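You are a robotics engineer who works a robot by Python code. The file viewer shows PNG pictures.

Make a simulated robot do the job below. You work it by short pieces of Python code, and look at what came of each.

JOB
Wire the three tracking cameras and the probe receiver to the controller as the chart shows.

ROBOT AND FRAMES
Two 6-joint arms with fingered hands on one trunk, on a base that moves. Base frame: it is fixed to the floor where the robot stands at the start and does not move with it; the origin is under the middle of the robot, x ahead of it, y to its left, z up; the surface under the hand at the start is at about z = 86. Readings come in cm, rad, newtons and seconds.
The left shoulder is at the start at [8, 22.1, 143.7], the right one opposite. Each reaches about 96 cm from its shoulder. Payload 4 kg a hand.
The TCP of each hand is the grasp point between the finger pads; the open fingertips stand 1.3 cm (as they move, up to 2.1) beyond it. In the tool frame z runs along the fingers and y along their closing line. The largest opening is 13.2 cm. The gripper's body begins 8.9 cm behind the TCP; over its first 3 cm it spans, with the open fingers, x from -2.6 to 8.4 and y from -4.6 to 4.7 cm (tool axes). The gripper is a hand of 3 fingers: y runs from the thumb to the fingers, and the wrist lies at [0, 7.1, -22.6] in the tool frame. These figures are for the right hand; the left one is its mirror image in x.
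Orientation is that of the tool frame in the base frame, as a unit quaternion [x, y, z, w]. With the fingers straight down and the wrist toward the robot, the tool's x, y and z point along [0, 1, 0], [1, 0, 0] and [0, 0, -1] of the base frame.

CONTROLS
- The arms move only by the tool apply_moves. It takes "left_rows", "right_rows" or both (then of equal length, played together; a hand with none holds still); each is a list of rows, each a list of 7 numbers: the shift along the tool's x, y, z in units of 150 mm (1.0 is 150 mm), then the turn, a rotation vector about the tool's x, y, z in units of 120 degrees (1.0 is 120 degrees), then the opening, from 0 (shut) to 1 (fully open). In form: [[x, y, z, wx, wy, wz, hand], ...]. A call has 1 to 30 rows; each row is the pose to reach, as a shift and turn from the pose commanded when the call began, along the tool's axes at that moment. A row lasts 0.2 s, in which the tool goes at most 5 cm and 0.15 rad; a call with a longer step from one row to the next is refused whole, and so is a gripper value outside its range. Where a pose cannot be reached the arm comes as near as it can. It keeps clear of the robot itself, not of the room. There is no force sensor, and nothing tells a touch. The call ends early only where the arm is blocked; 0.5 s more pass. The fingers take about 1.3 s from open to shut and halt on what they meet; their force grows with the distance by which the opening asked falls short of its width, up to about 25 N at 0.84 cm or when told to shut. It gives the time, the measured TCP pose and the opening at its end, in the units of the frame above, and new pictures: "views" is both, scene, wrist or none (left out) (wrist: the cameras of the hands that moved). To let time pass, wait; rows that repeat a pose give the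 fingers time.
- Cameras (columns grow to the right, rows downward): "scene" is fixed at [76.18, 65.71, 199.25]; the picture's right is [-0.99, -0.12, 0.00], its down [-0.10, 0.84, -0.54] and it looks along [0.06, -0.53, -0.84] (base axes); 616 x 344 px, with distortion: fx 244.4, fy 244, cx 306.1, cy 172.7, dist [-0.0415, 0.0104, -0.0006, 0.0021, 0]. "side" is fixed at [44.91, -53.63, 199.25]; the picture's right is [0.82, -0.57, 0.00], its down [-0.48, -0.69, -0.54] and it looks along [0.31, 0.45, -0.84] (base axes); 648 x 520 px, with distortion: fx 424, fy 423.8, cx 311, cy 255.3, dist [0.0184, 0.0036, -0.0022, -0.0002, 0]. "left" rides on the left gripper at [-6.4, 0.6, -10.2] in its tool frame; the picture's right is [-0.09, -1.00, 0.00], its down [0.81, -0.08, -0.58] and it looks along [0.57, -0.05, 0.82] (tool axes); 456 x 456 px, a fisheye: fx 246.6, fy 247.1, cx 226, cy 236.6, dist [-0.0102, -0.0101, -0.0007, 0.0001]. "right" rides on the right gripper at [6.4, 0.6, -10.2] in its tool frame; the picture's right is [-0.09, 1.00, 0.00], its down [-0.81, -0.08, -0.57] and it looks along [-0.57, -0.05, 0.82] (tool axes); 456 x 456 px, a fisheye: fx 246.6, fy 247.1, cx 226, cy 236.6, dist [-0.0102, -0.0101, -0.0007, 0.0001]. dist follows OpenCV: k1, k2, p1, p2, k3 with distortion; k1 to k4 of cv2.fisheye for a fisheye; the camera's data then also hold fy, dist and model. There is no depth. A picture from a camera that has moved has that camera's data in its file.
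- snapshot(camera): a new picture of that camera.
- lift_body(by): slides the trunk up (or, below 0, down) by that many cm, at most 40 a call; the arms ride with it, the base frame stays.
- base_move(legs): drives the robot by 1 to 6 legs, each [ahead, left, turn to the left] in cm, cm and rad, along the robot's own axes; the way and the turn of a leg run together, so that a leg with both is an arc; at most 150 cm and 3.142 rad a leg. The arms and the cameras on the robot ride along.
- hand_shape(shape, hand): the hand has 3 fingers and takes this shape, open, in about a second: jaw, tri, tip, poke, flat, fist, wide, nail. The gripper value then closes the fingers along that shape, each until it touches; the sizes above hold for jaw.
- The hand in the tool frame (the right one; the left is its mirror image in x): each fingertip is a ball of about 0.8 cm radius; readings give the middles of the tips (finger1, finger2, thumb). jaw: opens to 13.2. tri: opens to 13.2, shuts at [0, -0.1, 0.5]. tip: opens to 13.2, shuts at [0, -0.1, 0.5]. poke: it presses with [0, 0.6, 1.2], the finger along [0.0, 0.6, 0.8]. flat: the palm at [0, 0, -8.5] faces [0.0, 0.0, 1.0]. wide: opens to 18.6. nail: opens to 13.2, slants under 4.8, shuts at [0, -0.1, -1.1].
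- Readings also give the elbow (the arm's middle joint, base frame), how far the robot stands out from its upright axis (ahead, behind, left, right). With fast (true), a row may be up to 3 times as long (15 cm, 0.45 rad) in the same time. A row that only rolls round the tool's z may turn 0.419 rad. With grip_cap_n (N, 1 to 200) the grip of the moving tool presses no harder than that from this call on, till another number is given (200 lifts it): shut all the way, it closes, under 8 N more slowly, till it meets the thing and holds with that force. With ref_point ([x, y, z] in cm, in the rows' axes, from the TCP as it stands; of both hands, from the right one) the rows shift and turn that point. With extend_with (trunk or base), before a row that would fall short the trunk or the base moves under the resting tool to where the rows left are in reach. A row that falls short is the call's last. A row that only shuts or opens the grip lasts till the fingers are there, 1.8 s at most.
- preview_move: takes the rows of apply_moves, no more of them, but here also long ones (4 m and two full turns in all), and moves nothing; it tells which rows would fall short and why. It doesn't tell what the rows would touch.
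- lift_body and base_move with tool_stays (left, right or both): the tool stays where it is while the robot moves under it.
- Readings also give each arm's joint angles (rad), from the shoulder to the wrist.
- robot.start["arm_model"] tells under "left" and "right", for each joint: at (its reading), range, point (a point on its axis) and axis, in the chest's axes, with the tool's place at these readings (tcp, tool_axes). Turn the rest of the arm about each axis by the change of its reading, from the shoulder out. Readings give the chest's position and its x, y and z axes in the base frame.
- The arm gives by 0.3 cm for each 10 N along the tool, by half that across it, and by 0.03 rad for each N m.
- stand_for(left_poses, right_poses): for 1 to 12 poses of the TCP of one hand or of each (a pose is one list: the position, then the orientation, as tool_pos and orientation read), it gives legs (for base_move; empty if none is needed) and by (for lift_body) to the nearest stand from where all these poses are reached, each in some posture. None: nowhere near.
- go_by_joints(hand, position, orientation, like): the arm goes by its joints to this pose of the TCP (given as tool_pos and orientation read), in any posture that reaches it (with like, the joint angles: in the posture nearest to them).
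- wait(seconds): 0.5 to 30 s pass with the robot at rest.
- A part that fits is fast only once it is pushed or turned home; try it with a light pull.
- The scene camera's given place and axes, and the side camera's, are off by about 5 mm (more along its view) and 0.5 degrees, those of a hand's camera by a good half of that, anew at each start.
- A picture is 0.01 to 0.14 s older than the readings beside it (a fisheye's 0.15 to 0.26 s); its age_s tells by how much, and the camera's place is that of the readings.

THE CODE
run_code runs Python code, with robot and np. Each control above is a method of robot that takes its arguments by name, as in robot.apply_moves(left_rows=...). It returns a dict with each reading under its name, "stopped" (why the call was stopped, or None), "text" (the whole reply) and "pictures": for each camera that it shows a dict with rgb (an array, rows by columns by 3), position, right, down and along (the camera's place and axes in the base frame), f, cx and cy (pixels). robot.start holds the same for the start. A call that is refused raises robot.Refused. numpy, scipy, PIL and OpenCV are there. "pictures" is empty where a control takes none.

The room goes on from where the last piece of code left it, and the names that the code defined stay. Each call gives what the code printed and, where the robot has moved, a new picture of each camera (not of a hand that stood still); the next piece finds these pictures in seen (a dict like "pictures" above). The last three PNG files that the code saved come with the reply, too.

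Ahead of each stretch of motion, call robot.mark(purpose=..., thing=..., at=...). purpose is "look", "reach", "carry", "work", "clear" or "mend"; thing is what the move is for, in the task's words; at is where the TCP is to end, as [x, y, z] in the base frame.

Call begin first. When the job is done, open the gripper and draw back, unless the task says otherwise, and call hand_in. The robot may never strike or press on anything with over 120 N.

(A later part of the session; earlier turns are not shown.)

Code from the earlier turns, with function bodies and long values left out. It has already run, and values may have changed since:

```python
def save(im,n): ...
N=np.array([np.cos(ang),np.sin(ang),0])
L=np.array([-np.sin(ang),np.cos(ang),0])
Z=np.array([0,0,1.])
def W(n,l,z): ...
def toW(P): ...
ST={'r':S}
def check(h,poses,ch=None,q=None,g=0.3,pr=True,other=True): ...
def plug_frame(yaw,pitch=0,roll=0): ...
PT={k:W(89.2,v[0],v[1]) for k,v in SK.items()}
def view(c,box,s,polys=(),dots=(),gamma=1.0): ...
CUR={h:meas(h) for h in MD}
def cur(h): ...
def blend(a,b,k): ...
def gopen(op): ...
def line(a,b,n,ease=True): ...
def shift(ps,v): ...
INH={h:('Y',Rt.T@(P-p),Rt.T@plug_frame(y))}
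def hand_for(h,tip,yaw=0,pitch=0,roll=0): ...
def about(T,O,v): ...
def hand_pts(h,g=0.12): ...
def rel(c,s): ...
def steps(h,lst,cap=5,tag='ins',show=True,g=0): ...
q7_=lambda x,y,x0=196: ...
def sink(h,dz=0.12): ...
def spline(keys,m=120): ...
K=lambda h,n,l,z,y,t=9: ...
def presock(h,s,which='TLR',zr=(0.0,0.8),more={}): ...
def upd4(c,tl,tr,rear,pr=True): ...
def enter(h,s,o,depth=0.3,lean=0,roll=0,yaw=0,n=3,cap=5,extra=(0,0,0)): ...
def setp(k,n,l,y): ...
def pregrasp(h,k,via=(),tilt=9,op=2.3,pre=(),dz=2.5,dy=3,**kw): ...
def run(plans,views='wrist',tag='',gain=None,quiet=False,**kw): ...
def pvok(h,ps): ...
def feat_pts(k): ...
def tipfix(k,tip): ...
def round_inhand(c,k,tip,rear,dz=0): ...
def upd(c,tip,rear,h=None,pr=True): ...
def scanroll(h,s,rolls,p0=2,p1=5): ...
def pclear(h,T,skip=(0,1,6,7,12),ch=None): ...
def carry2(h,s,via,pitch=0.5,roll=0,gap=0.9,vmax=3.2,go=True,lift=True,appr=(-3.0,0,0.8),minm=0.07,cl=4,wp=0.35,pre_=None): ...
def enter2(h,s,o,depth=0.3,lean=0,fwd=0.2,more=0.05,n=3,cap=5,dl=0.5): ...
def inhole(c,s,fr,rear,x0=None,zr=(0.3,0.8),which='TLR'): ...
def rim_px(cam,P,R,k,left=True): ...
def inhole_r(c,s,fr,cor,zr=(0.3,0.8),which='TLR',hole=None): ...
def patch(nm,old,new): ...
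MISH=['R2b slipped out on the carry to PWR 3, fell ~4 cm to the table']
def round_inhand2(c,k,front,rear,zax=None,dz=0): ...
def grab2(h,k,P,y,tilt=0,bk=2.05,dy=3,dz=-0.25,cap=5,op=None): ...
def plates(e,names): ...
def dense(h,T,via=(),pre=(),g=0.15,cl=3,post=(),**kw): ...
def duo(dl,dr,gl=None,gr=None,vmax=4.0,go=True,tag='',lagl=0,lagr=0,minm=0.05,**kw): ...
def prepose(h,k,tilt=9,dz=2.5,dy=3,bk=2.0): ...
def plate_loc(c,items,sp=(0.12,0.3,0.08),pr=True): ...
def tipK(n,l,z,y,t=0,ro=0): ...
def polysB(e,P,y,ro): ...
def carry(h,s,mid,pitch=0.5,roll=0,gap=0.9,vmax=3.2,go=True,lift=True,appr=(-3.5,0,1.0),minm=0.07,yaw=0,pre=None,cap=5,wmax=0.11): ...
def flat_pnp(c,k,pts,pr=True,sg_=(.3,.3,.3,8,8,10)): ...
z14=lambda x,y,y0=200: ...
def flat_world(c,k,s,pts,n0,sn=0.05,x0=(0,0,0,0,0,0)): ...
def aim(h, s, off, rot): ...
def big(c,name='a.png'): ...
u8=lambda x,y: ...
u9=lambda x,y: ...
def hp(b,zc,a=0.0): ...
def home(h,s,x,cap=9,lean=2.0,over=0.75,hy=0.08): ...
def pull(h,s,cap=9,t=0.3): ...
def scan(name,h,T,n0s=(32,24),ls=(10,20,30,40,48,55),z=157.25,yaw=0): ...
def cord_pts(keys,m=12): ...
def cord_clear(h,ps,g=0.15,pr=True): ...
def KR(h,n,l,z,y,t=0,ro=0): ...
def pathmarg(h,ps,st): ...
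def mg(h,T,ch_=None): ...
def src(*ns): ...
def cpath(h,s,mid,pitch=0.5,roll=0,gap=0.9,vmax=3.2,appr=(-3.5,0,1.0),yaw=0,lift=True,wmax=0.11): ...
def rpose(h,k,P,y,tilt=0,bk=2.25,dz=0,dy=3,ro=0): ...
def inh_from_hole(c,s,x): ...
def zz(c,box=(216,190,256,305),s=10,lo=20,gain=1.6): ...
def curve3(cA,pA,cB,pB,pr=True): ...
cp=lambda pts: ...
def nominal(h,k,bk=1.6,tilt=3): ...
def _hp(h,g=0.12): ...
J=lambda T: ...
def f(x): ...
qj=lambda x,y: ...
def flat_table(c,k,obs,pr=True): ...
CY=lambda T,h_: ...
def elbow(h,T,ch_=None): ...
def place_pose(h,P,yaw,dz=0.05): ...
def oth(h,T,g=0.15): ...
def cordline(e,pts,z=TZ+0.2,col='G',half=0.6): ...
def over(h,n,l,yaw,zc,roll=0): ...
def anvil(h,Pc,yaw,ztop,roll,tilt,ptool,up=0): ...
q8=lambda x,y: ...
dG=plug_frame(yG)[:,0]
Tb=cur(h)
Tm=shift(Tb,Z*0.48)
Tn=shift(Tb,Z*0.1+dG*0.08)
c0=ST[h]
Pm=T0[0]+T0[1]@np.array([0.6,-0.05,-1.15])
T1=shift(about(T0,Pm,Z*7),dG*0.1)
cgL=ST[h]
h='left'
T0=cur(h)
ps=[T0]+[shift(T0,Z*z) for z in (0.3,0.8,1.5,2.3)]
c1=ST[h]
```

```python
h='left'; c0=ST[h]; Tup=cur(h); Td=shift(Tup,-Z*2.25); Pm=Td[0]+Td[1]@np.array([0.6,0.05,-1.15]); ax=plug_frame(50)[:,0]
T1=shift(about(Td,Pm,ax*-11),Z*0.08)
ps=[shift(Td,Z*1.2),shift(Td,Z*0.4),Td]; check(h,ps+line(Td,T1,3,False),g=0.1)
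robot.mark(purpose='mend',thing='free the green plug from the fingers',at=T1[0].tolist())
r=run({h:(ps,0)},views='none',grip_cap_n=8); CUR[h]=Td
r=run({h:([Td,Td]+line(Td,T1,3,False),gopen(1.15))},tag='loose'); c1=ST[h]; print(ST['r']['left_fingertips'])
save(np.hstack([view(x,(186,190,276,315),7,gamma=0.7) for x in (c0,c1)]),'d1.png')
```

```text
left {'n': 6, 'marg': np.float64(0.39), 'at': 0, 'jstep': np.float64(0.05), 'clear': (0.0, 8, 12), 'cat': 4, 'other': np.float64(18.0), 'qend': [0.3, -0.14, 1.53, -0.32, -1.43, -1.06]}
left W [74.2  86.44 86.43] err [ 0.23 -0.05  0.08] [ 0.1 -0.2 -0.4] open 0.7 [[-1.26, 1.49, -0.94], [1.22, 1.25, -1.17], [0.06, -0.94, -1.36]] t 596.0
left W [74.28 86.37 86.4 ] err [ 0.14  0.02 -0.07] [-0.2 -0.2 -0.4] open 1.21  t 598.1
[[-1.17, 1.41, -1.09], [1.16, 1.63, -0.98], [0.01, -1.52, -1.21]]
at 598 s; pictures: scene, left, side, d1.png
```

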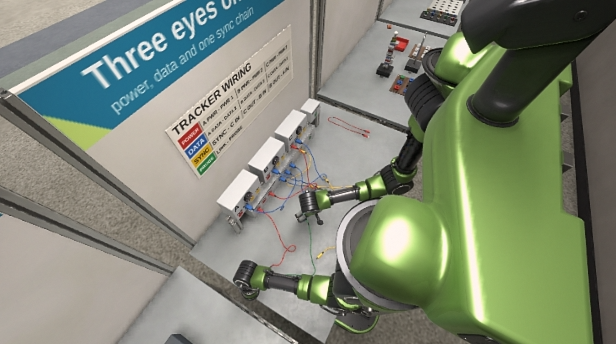

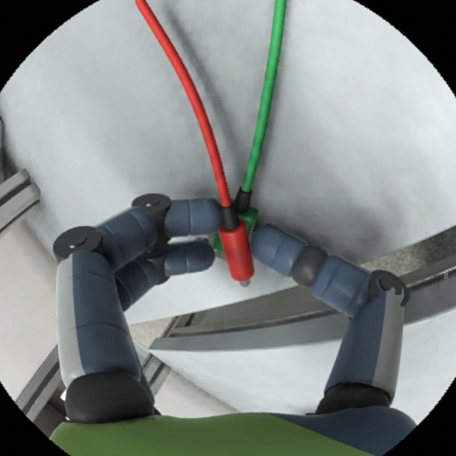

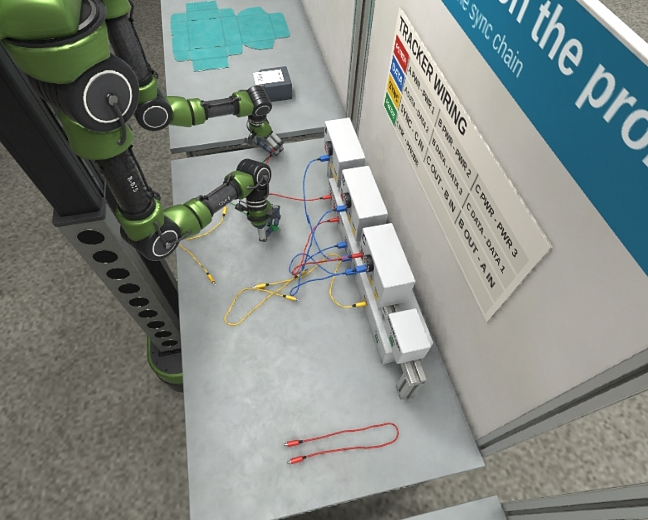

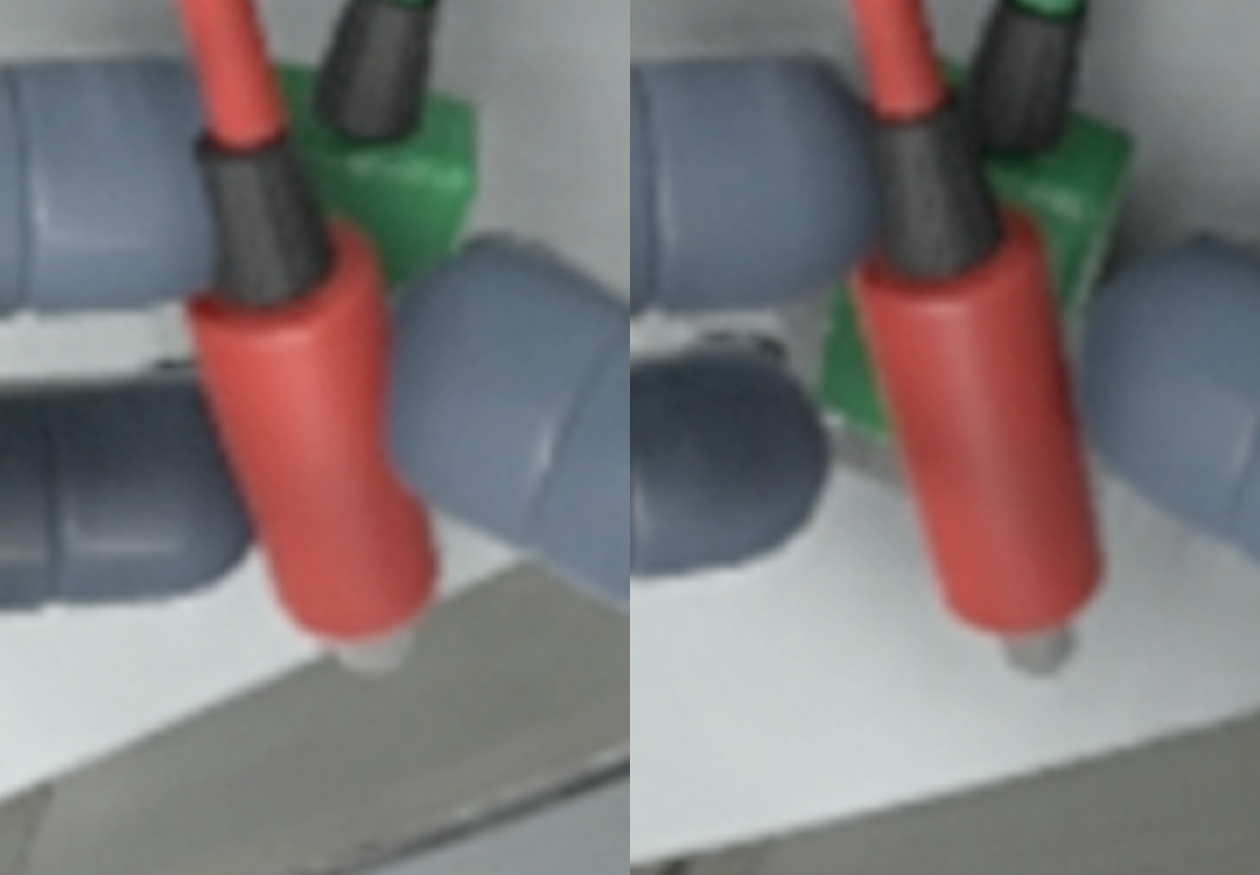

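```python
h='left'; c0=ST[h]; T0=cur(h); Pm=T0[0]+T0[1]@np.array([0.6,-0.15,-1.12]); dP=plug_frame(58)[:,0]; LP=plug_frame(58)[:,1]
T1=about(T0,Pm,Z*15); T1=shift(about(T1,Pm,-LP*2.5),dP*0.12+LP*0.05)
ps=line(T0,T1,4,False); check(h,ps,g=0.1)
robot.mark(purpose='mend',thing='red power plug: line the grip up',at=T1[0].tolist())
r=run({h:(ps,None)},tag='loose'); c1=ST[h]; print(ST['r']['left_fingertips'])
save(np.hstack([view(x,(186,190,276,315),7,gamma=0.7) for x in (c0,c1)]),'d1.png')
```

```text
left {'n': 4, 'marg': np.float64(0.51), 'at': 3, 'jstep': np.float64(0.08), 'clear': (-0.1, 8, 12), 'cat': 3, 'other': np.float64(19.0), 'qend': [0.25, -0.15, 1.54, -0.32, -1.49, -0.75]}
left W [74.46 86.54 86.4 ] err [ 0.08 -0.01 -0.05] [ 0.2 -0.  -0. ] open 1.25  t 599.4
[[-1.17, 1.41, -1.09], [1.19, 1.39, -1.11], [0.01, -1.52, -1.21]]
at 599 s; pictures: scene, left, side, d1.png
```

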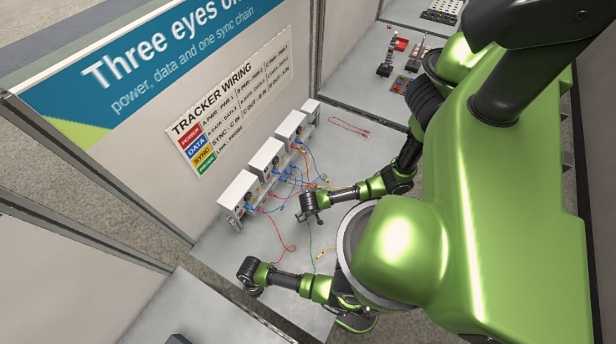

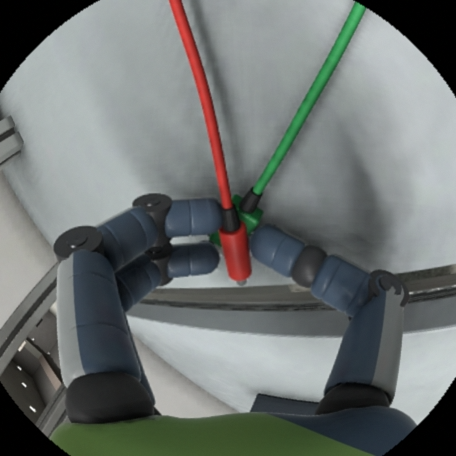

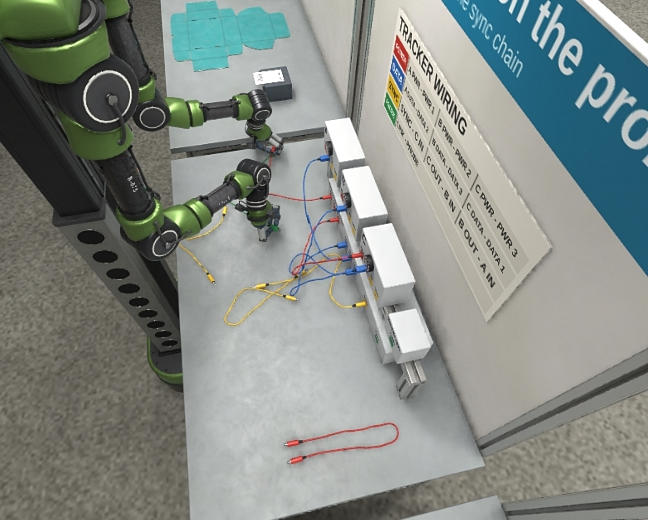

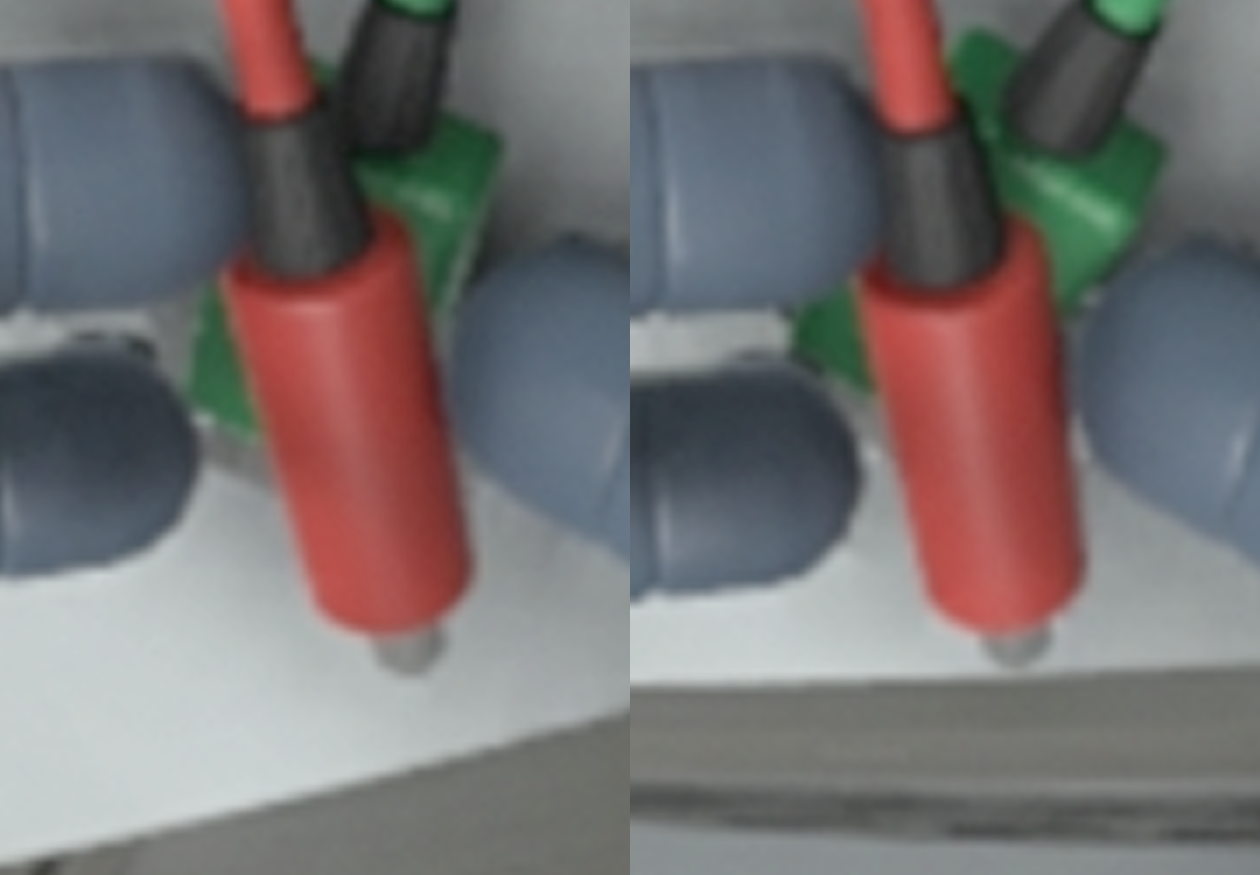

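```python
h='left'; T0=cur(h)
r=run({h:([T0]*2,0)},tag='shut',grip_cap_n=8); cgL=ST[h]
ps=[shift(T0,Z*z) for z in (0.3,0.8,1.5,2.2)]
robot.mark(purpose='carry',thing='red power plug to camera A PWR',at=ps[-1][0].tolist())
r=run({h:(ps,0)},tag='lift',grip_cap_n=8); c1=ST[h]
save(np.hstack([view(x,(196,190,276,315),7,gamma=0.7) for x in (cgL,c1)]),'d1.png')
```

```text
left W [74.46 86.56 86.42] err [ 0.07  0.01 -0.03] [ 0.2 -0.1 -0. ] open 0.75 [[-1.24, 1.34, -1.01], [1.17, 1.01, -1.06], [-0.05, -1.38, -1.22]] t 600.4
left W [74.55 86.57 88.58] err [ 0.17  0.02 -0.07] [ 0.2 -0.2 -0. ] open 0.75 [[-1.24, 1.34, -1.01], [1.16, 1.09, -1.1], [-0.05, -1.22, -1.17]] t 601.7
at 602 s; pictures: scene, left, side, d1.png
```

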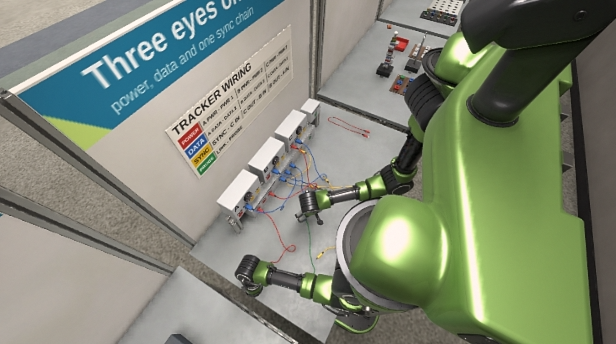

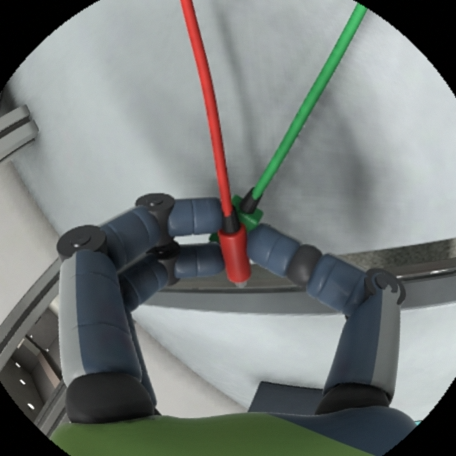

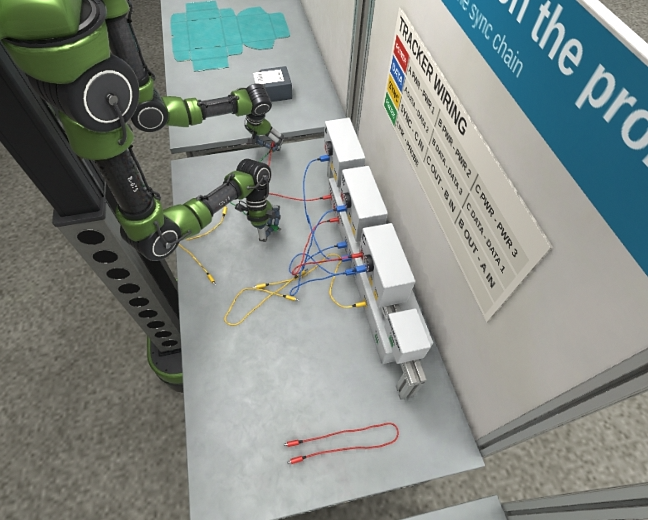

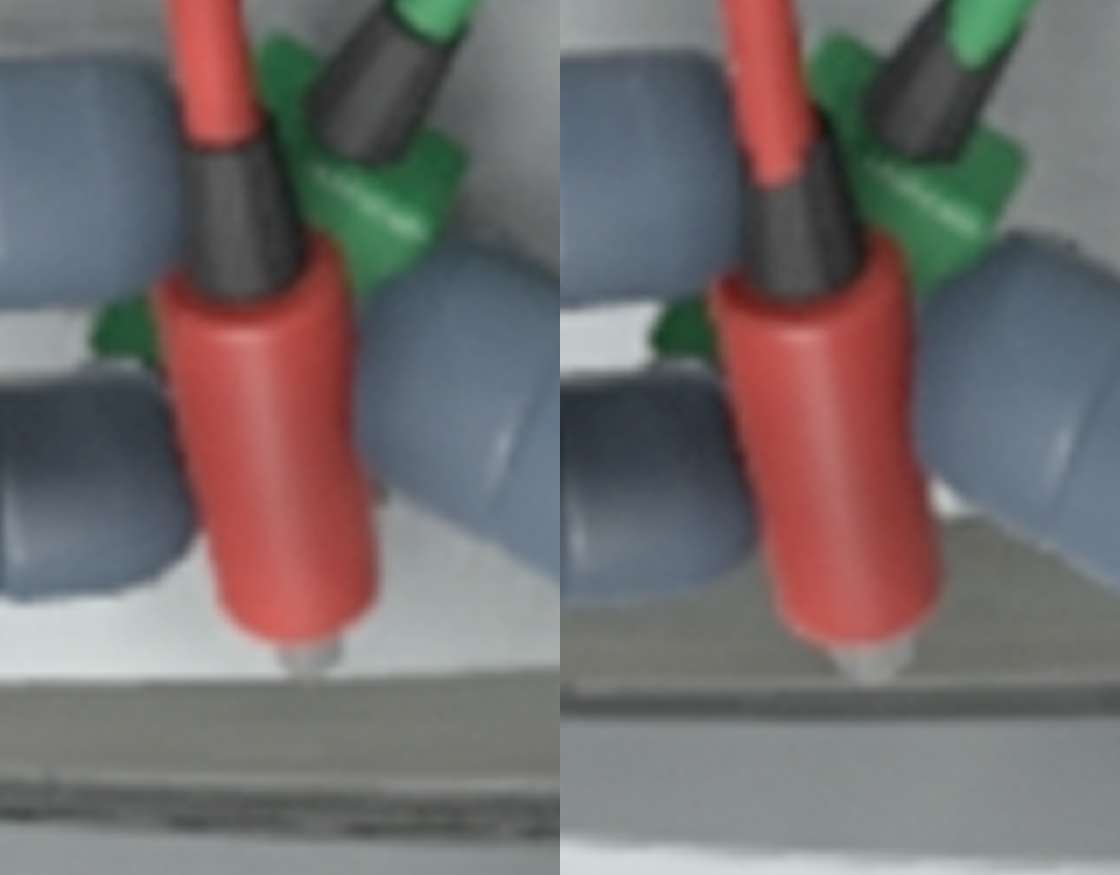

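```python
h='left'; c0=ST[h]; Tup=cur(h); Td=shift(Tup,-Z*1.55)
robot.mark(purpose='mend',thing='free the green plug from the fingers',at=Td[0].tolist())
r=run({h:([shift(Td,Z*0.7),Td],0)},views='none',grip_cap_n=8); CUR[h]=Td
r=run({h:([Td,Td,Td],0)},tag='ease',grip_cap_n=1.5); c1=ST[h]
save(np.hstack([view(x,(196,190,276,315),7,gamma=0.7) for x in (c0,c1)]),'d1.png')
```

```text
left W [74.71 86.55 86.97] err [ 0.32 -0.   -0.13] [ 0.3 -0.2  0. ] open 0.75 [[-1.24, 1.34, -1.01], [1.16, 1.09, -1.1], [-0.05, -1.22, -1.17]] t 602.7
left W [74.53 86.57 87.03] err [ 0.15  0.02 -0.07] [ 0.2 -0.2 -0. ] open 0.8 [[-1.24, 1.34, -1.01], [1.16, 1.16, -1.07], [-0.07, -1.25, -1.22]] t 603.4
at 604 s; pictures: scene, left, side, d1.png
```

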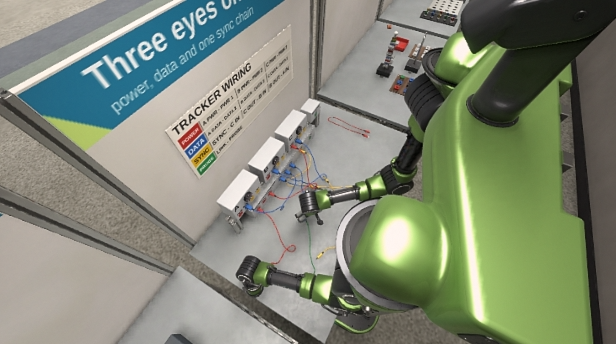

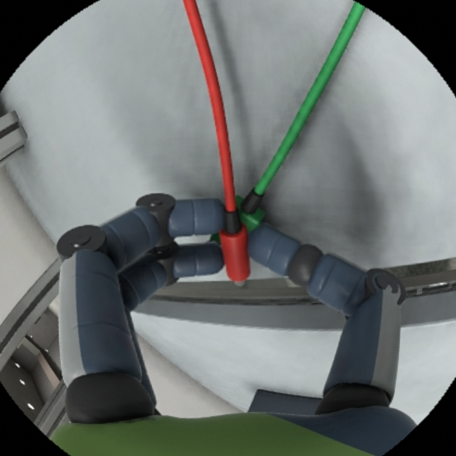

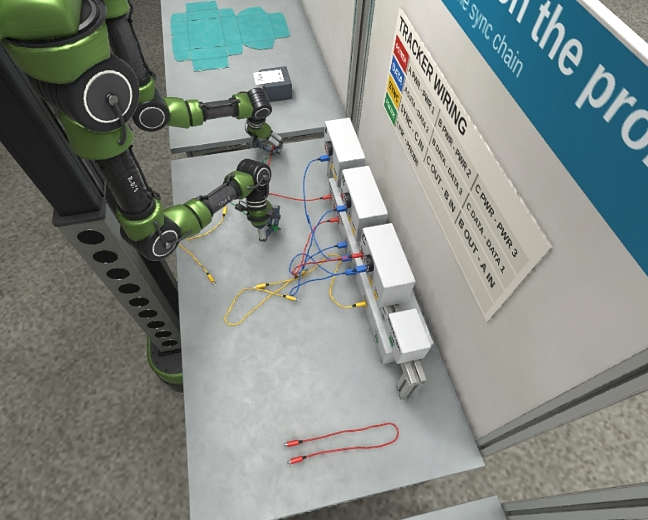

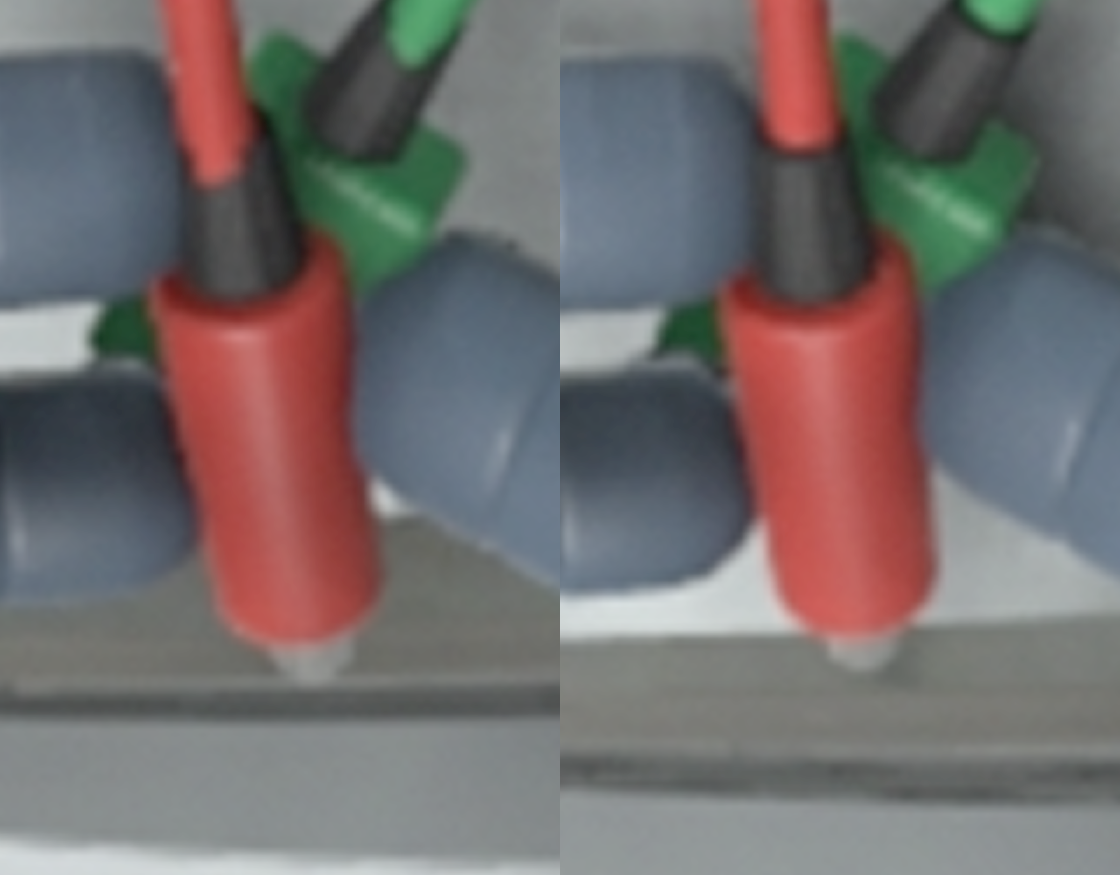

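```python
h='left'; c0=ST[h]; T0=cur(h); Td=shift(T0,-Z*0.6); LG2=plug_frame(35)[:,1]; T1=shift(Td,LG2*0.45+Z*0.08)
robot.mark(purpose='mend',thing='free the green plug from the fingers',at=T1[0].tolist())
r=run({h:([Td],0)},views='none',grip_cap_n=1.5); CUR[h]=Td
r=run({h:([Td,Td]+line(Td,T1,2,False),gopen(1.15))},tag='loose'); c1=ST[h]; print(ST['r']['left_fingertips'])
save(np.hstack([view(x,(196,190,276,315),7,gamma=0.7) for x in (c0,c1)]),'d1.png')
```

```text
left W [74.58 86.46 86.31] err [ 0.2  -0.09 -0.19] [ 0.3 -0.1  0. ] open 0.8 [[-1.24, 1.34, -1.01], [1.16, 1.16, -1.07], [-0.07, -1.25, -1.22]] t 604.2
left W [74.31 86.91 86.59] err [ 0.19 -0.01  0.  ] [ 0.2 -0.1 -0. ] open 1.22  t 605.8
[[-1.23, 1.52, -1.06], [1.18, 1.45, -1.11], [-0.03, -1.57, -1.27]]
at 606 s; pictures: scene, left, side, d1.png
```

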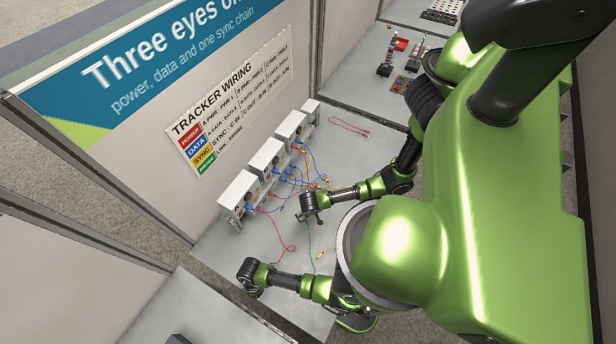

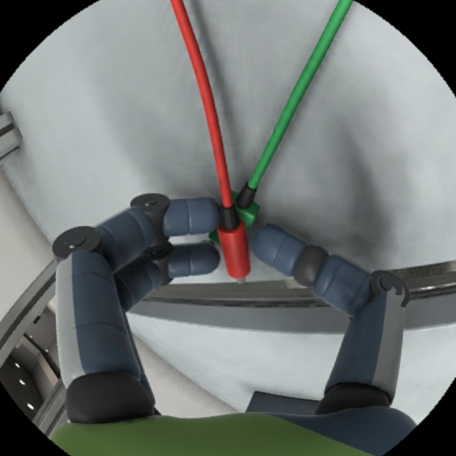

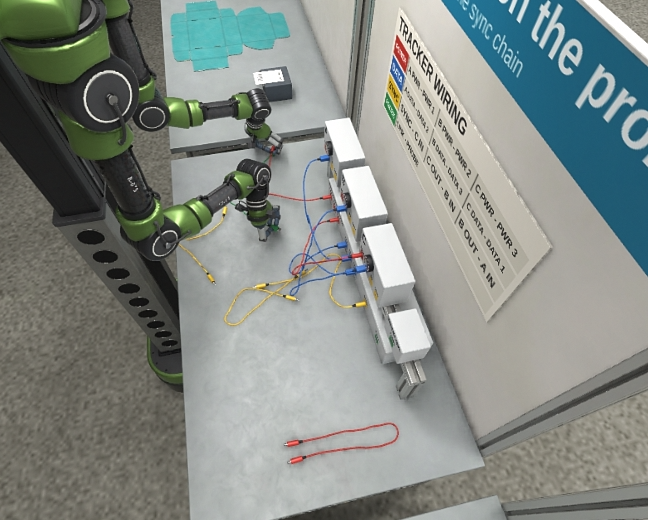

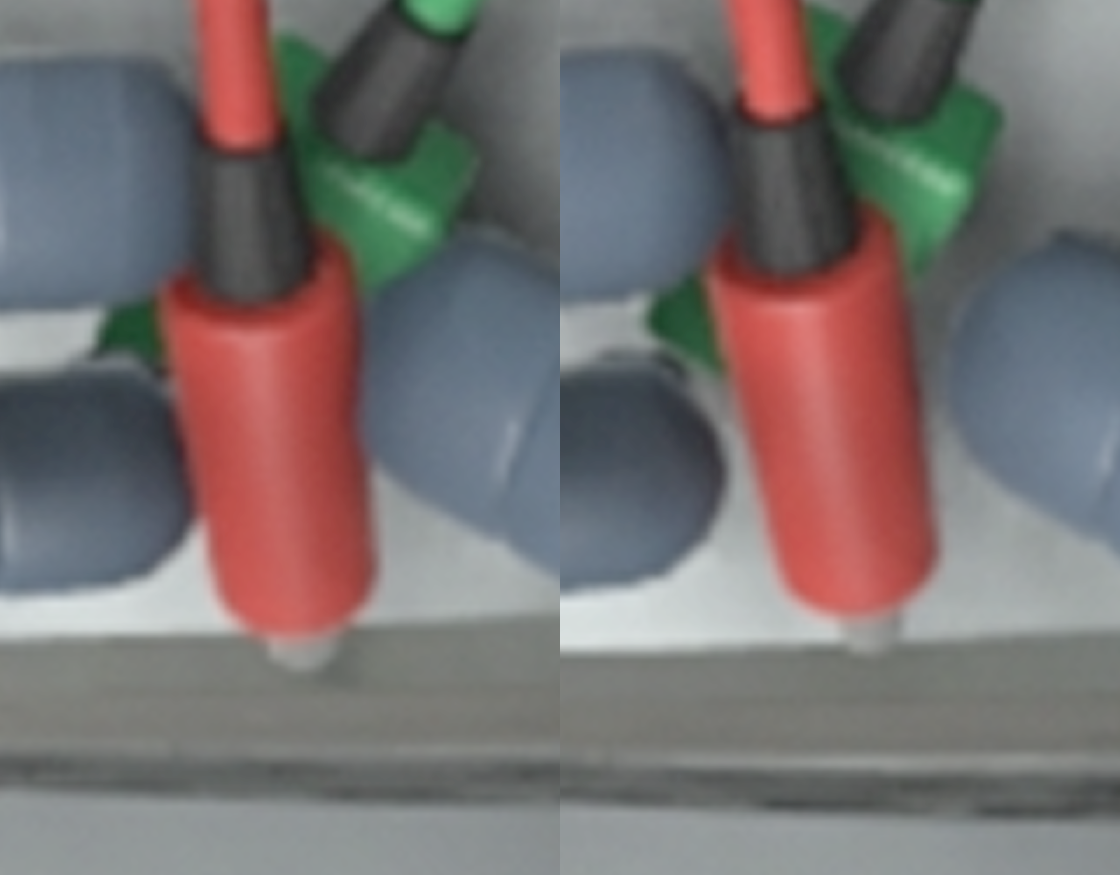

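```python
h='left'; T0=shift(cur(h),-Z*0.12+LG2*0.05)
r=run({h:([T0],None)},views='none'); CUR[h]=T0
r=run({h:([T0]*2,0)},tag='shut',grip_cap_n=7); cgL=ST[h]
ps=[shift(T0,Z*z) for z in (0.3,0.8,1.4)]
robot.mark(purpose='carry',thing='red power plug to camera A PWR',at=ps[-1][0].tolist())
r=run({h:(ps,0)},tag='lift',grip_cap_n=7); c1=ST[h]
save(np.hstack([view(x,(196,190,276,315),7,gamma=0.7) for x in (cgL,c1)]),'d1.png')
```

```text
left W [74.29 86.81 86.49] err [ 0.19 -0.15  0.03] [ 0.3 -0.2  0. ] open 1.17  t 606.7
left W [74.24 86.87 86.44] err [ 0.15 -0.09 -0.02] [ 0.2 -0.1 -0.1] open 0.86 [[-1.18, 1.47, -1.06], [1.11, 1.15, -1.08], [0.03, -1.12, -1.36]] t 607.9
left W [74.35 86.95 87.82] err [ 0.26 -0.01 -0.04] [ 0.2 -0.1 -0.1] open 0.81 [[-1.16, 1.37, -1.09], [1.25, 1.05, -1.09], [0.0, -1.23, -1.29]] t 609.4
at 609 s; pictures: scene, left, side, d1.png
```

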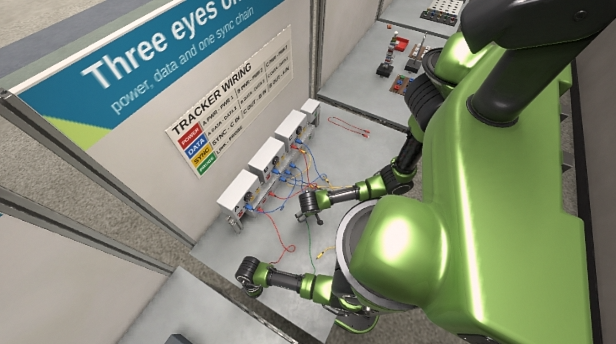

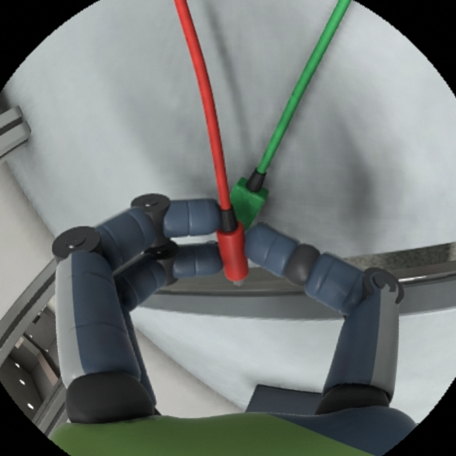

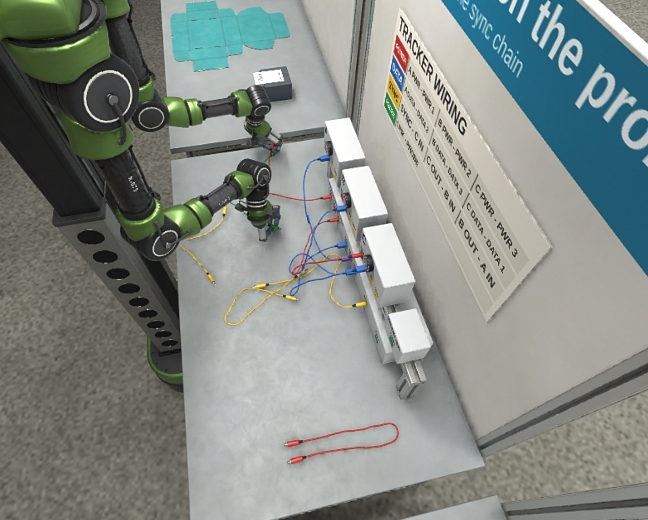

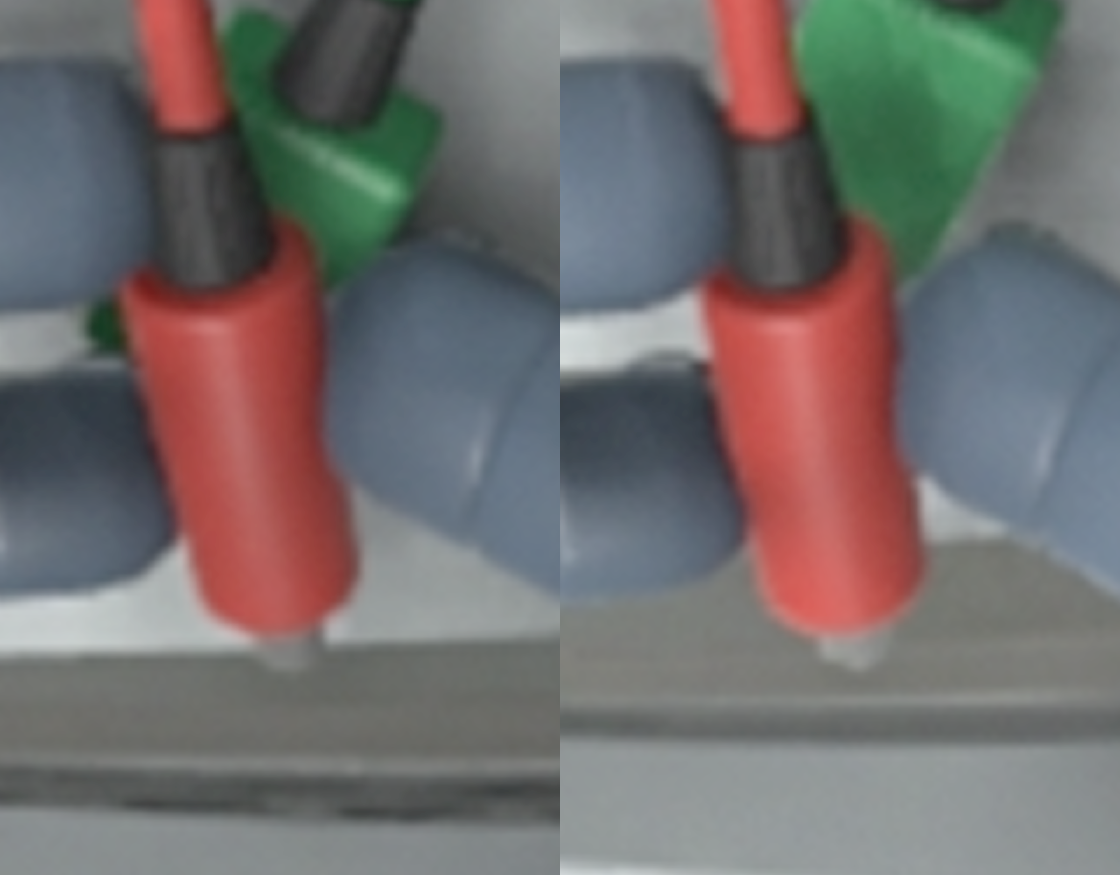

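```python
h='left'; MISH.append('green Ga was used as a step to seat the red plug deeper in the grip and was twice lifted 2 cm along with it')
INH[h]=round_inhand2(cgL,'R',q7_(275,567),q7_(212,232),dz=0.82); upd(c1,q7_(295,603),q7_(226,232)); print(INH[h][1].round(2),INH[h][2][:,0].round(3))
for ro in(0,-3,-6):
  for dep in(0.5,0.85):
    T_=hand_for(h,PT['APWR']+dep*N,0,0,ro); Pw=toW(hand_pts(h,0.06)[0]@T_[1].T+T_[0]); print(ro,dep,'lean %.1f roll %.1f'%(np.degrees(np.arcsin(T_[1][:,2]@N)),np.degrees(np.arcsin(T_[1][:,2]@L))),CY(T_,h).round(2),pclear(h,T_),'tip n',(Pw[[0,6,12],0]+0.8).round(2))
mid=[KR(h,75,84.5,92.5,42,9,-23),KR(h,76,77,98,15,13,-23),KR(h,79.5,70,102,-8,10,-24)]
ok=carry('left','APWR',mid,pitch=0,roll=-2,appr=(-3,0.3,0.3),lift=False,cap=12,vmax=2.8,gap=0.6,go=False)
```

```text
len 2.91 mid [ 0.77 -0.07 -1.09] front [ 2.08 -0.42 -1.01] dir [ 0.964 -0.258  0.059]
in hand: fwd -0.07 left 0.06 yaw -2.1 pitch 2.9
[ 0.7  -0.06 -1.14] [ 0.978 -0.207  0.028]
0 0.5 lean 1.6 roll -24.2 0.69 (0.4, 6, 3, 0.33) tip n [88.58 86.23 87.92]
0 0.85 lean 1.6 roll -24.2 0.48 (0.2, 1, 5, 0.34) tip n [88.93 86.58 88.27]
-3 0.5 lean 1.6 roll -27.2 0.9 (0.5, 1, 19, 0.35) tip n [88.58 86.23 87.92]
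-3 0.85 lean 1.6 roll -27.2 0.72 (0.2, 1, 5, 0.35) tip n [88.93 86.58 88.27]
-6 0.5 lean 1.6 roll -30.2 1.14 (0.5, 1, 19, 0.36) tip n [88.58 86.23 87.92]
-6 0.85 lean 1.6 roll -30.2 0.98 (0.2, 1, 19, 0.36) tip n [88.93 86.58 88.27]
left {'n': 15, 'marg': np.float64(0.3), 'at': 12, 'jstep': np.float64(0.09), 'clear': (1.1, 6, 2), 'cat': 14, 'other': np.float64(13.5), 'qend': [-0.14, 0.16, 1.64, -0.25, -1.68, -1.64]}
at face (0.8, 6, 3, 0.33) lean 1.6
preview: every row is in reach
NOT RUN [([74.0, 87.0, 88.0], 0.47), ([75.0, 84.0, 91.0], 0.42), ([76.0, 81.0, 94.0], 0.41), ([76.0, 77.0, 97.0], 0.42), ([77.0, 74.0, 99.0], 0.4), ([79.0, 70.0, 101.0], 0.35), ([83.0, 67.0, 102.0], 0.3), ([86.0, 67.0, 102.0], 0.33)]
at 609 s; pictures: scene, side
```

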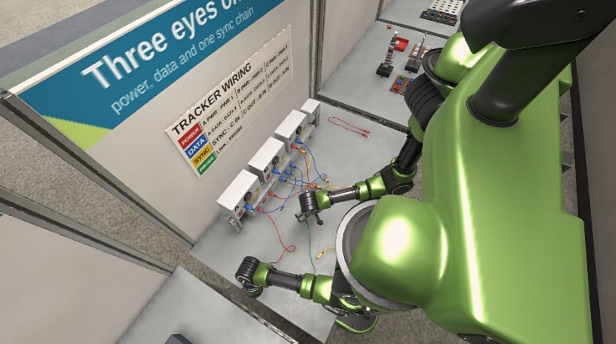

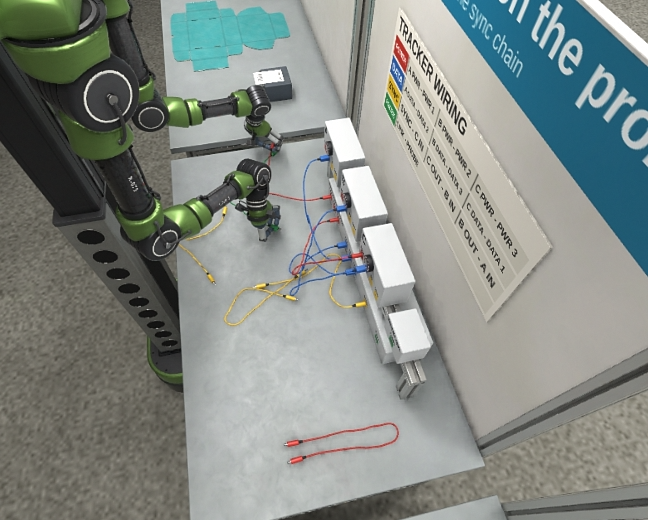

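```python
ok=carry('left','APWR',mid,pitch=0.3,roll=-2,appr=(-3,0.3,0.3),lift=False,cap=10,vmax=2.8,gap=0.6)
if ok: c=presock('left','APWR')
```

```text
left {'n': 15, 'marg': np.float64(0.31), 'at': 12, 'jstep': np.float64(0.09), 'clear': (1.1, 6, 2), 'cat': 14, 'other': np.float64(13.6), 'qend': [-0.14, 0.16, 1.65, -0.25, -1.67, -1.64]}
at face (0.8, 6, 3, 0.34) lean 1.9
preview: every row is in reach
left W [ 85.88  67.14 101.9 ] err [ 0.03 -0.11  0.05] [-0.3 -0.3 -0.4] open 0.77 [[-1.16, 1.37, -1.09], [1.25, 1.05, -1.09], [0.04, -1.08, -1.2]] t 612.8
loc-cmd [-0.09 -0.14 -0.12] loc-meas [-0.1  -0.08 -0.14] res {'T': 0.01, 'L': 0.01, 'R': 0.01}
tip-socket [-0.62 -0.16 -0.  ] yaw -0.4 pitch 0.6 roll -2.3 lean 1.9
at 613 s; pictures: scene, left, side, d1.png
```

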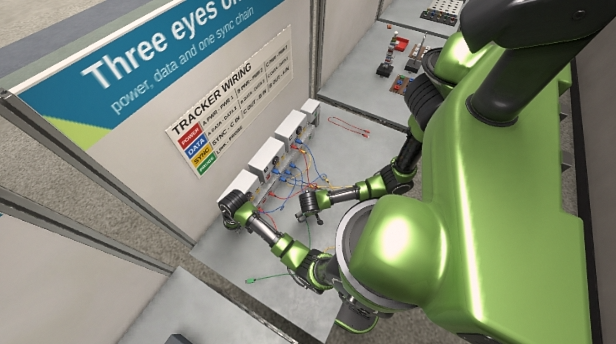

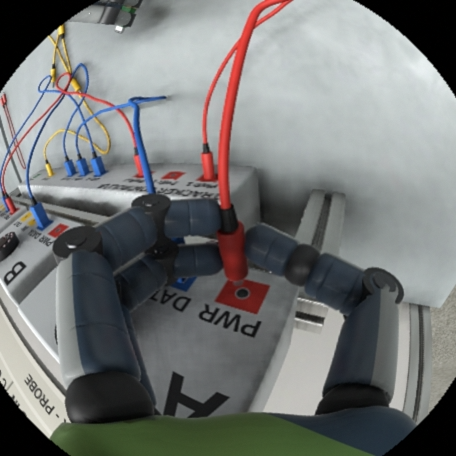

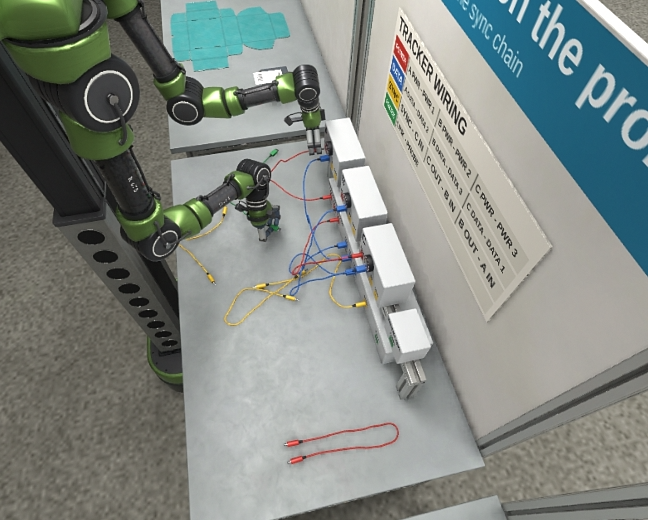

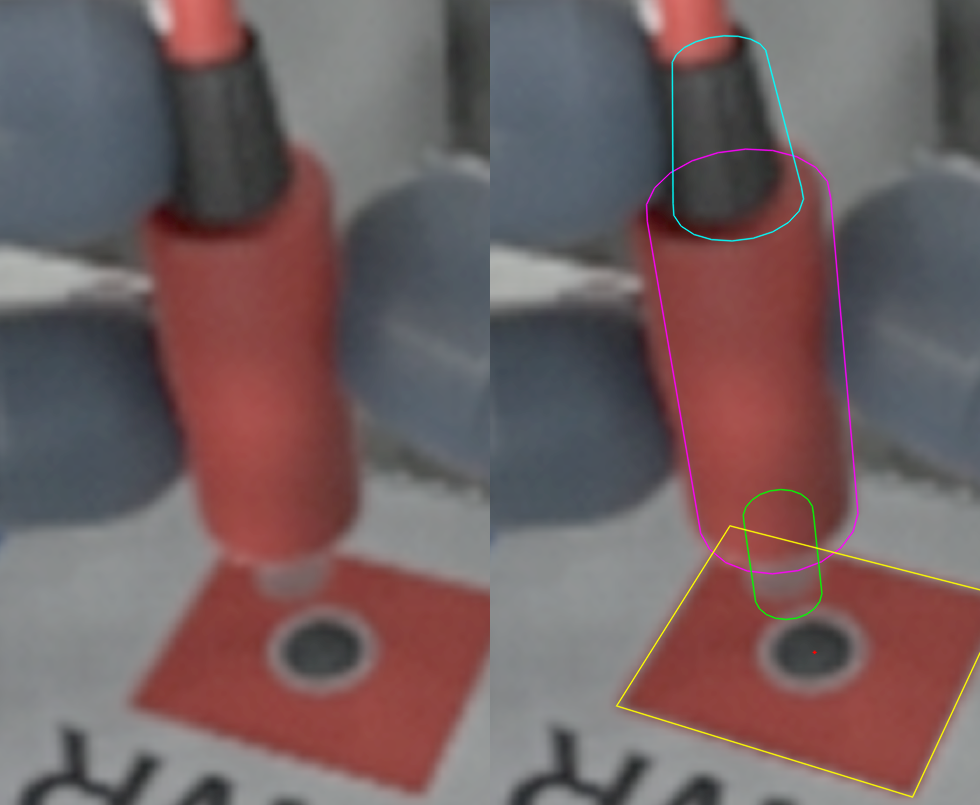

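```python
c=ST['left']; upd(c,q7_(293,600),q7_(218,237)); o=rel(c,'APWR')
c=enter('left','APWR',o,depth=0.15,lean=0,n=3,cap=10,extra=(0,0.05,0.14))
```

```text
in hand: fwd 0.03 left -0.05 yaw 0.2 pitch -1.0
tip-socket [-0.59 -0.2  -0.05] yaw -0.2 pitch -0.5 roll -2.3 lean 1.9
clear (0.9, 1, 5, 0.34)
left W [ 86.64  67.4  101.97] err [ 0.03 -0.04 -0.11] [-0.1 -0.3 -0.1] open 0.79 [[-1.16, 1.37, -1.09], [1.25, 1.05, -1.09], [0.04, -1.08, -1.2]] t 614.0
at 614 s; pictures: scene, left, side, d1.png
```

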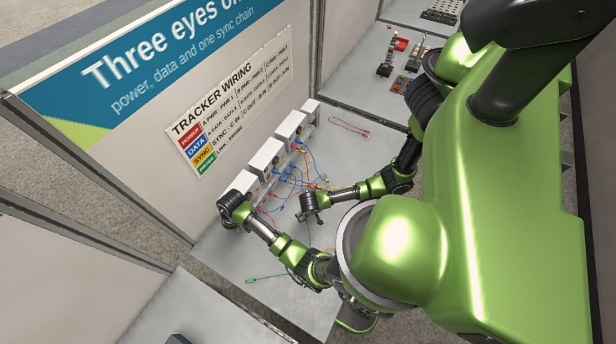

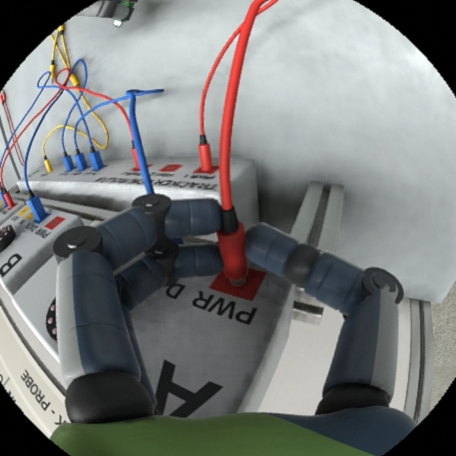

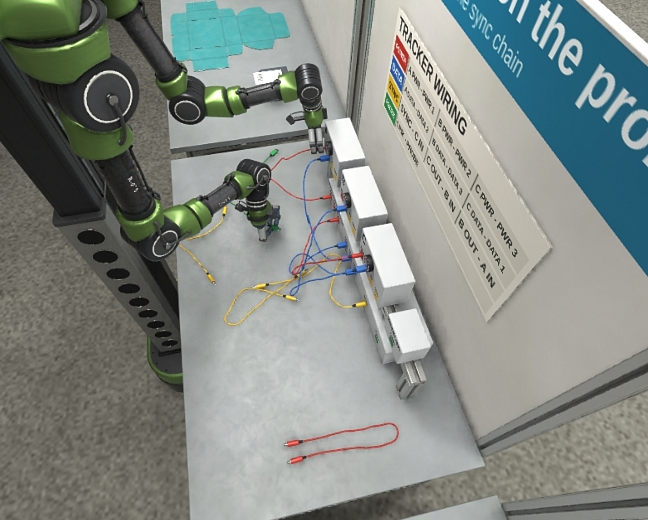

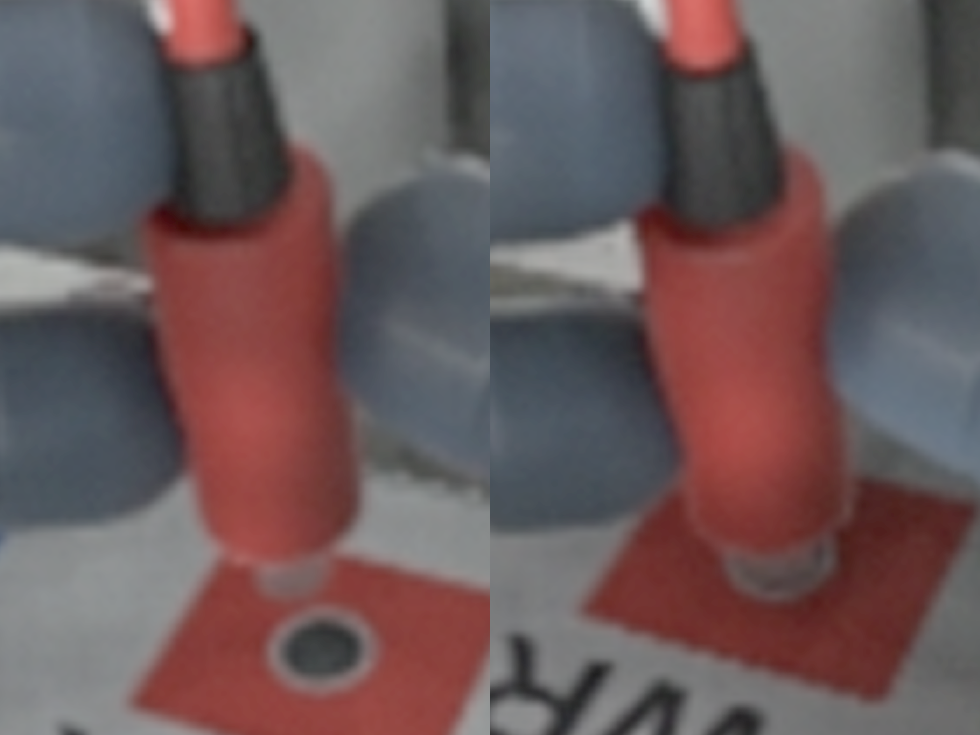

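```python
c=ST['left']; x=inhole(c,'APWR',(278,556),(220,243),which='TLR')
```

```text
loc-cmd [ 0.01 -0.14 -0.19] loc-meas [-0.02 -0.11 -0.08] res {'T': 0.0, 'L': 0.01, 'R': 0.01}
gap 0.55 yaw -1.1 pitch -1.1 res [-3.   0.5  0.5 -0.1] mid in tool [ 0.79 -0.05 -1.06] was [ 0.74 -0.03 -1.11] grip off axis [0.05 0.05]
at 614 s; pictures: d2.png
```

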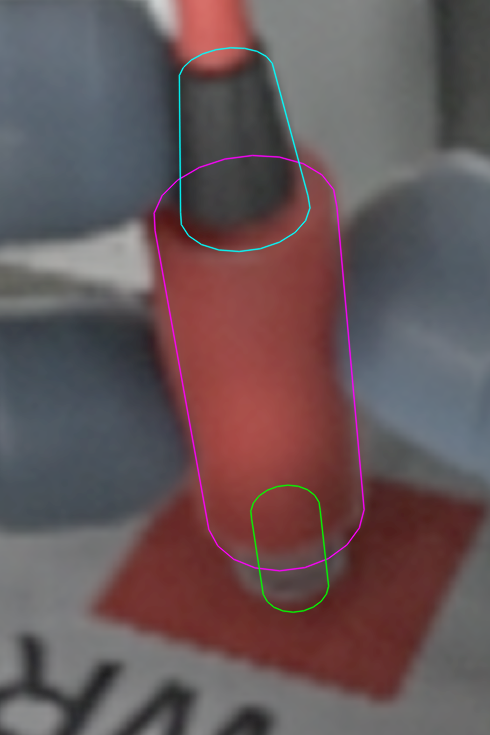

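```python
robot.mark(purpose='work',thing='red power plug into A PWR',at=(cur('left')[0]+W(0.4,-0.04,-0.12)).tolist())
c=steps('left',[((0.05,-0.04,-0.12),0.3,2),((0.35,0.0,0.0),0.7,3)],cap=10)
```

```text
clear (0.7, 1, 5, 0.36)
left W [ 86.83  67.43 101.77] err [-0.19  0.03 -0.19] [ 0.4  0.  -0. ] open 0.73 [[-1.16, 1.37, -1.09], [1.27, 1.04, -1.18], [0.04, -1.08, -1.2]] t 615.7
at 616 s; pictures: scene, side, d1.png
```

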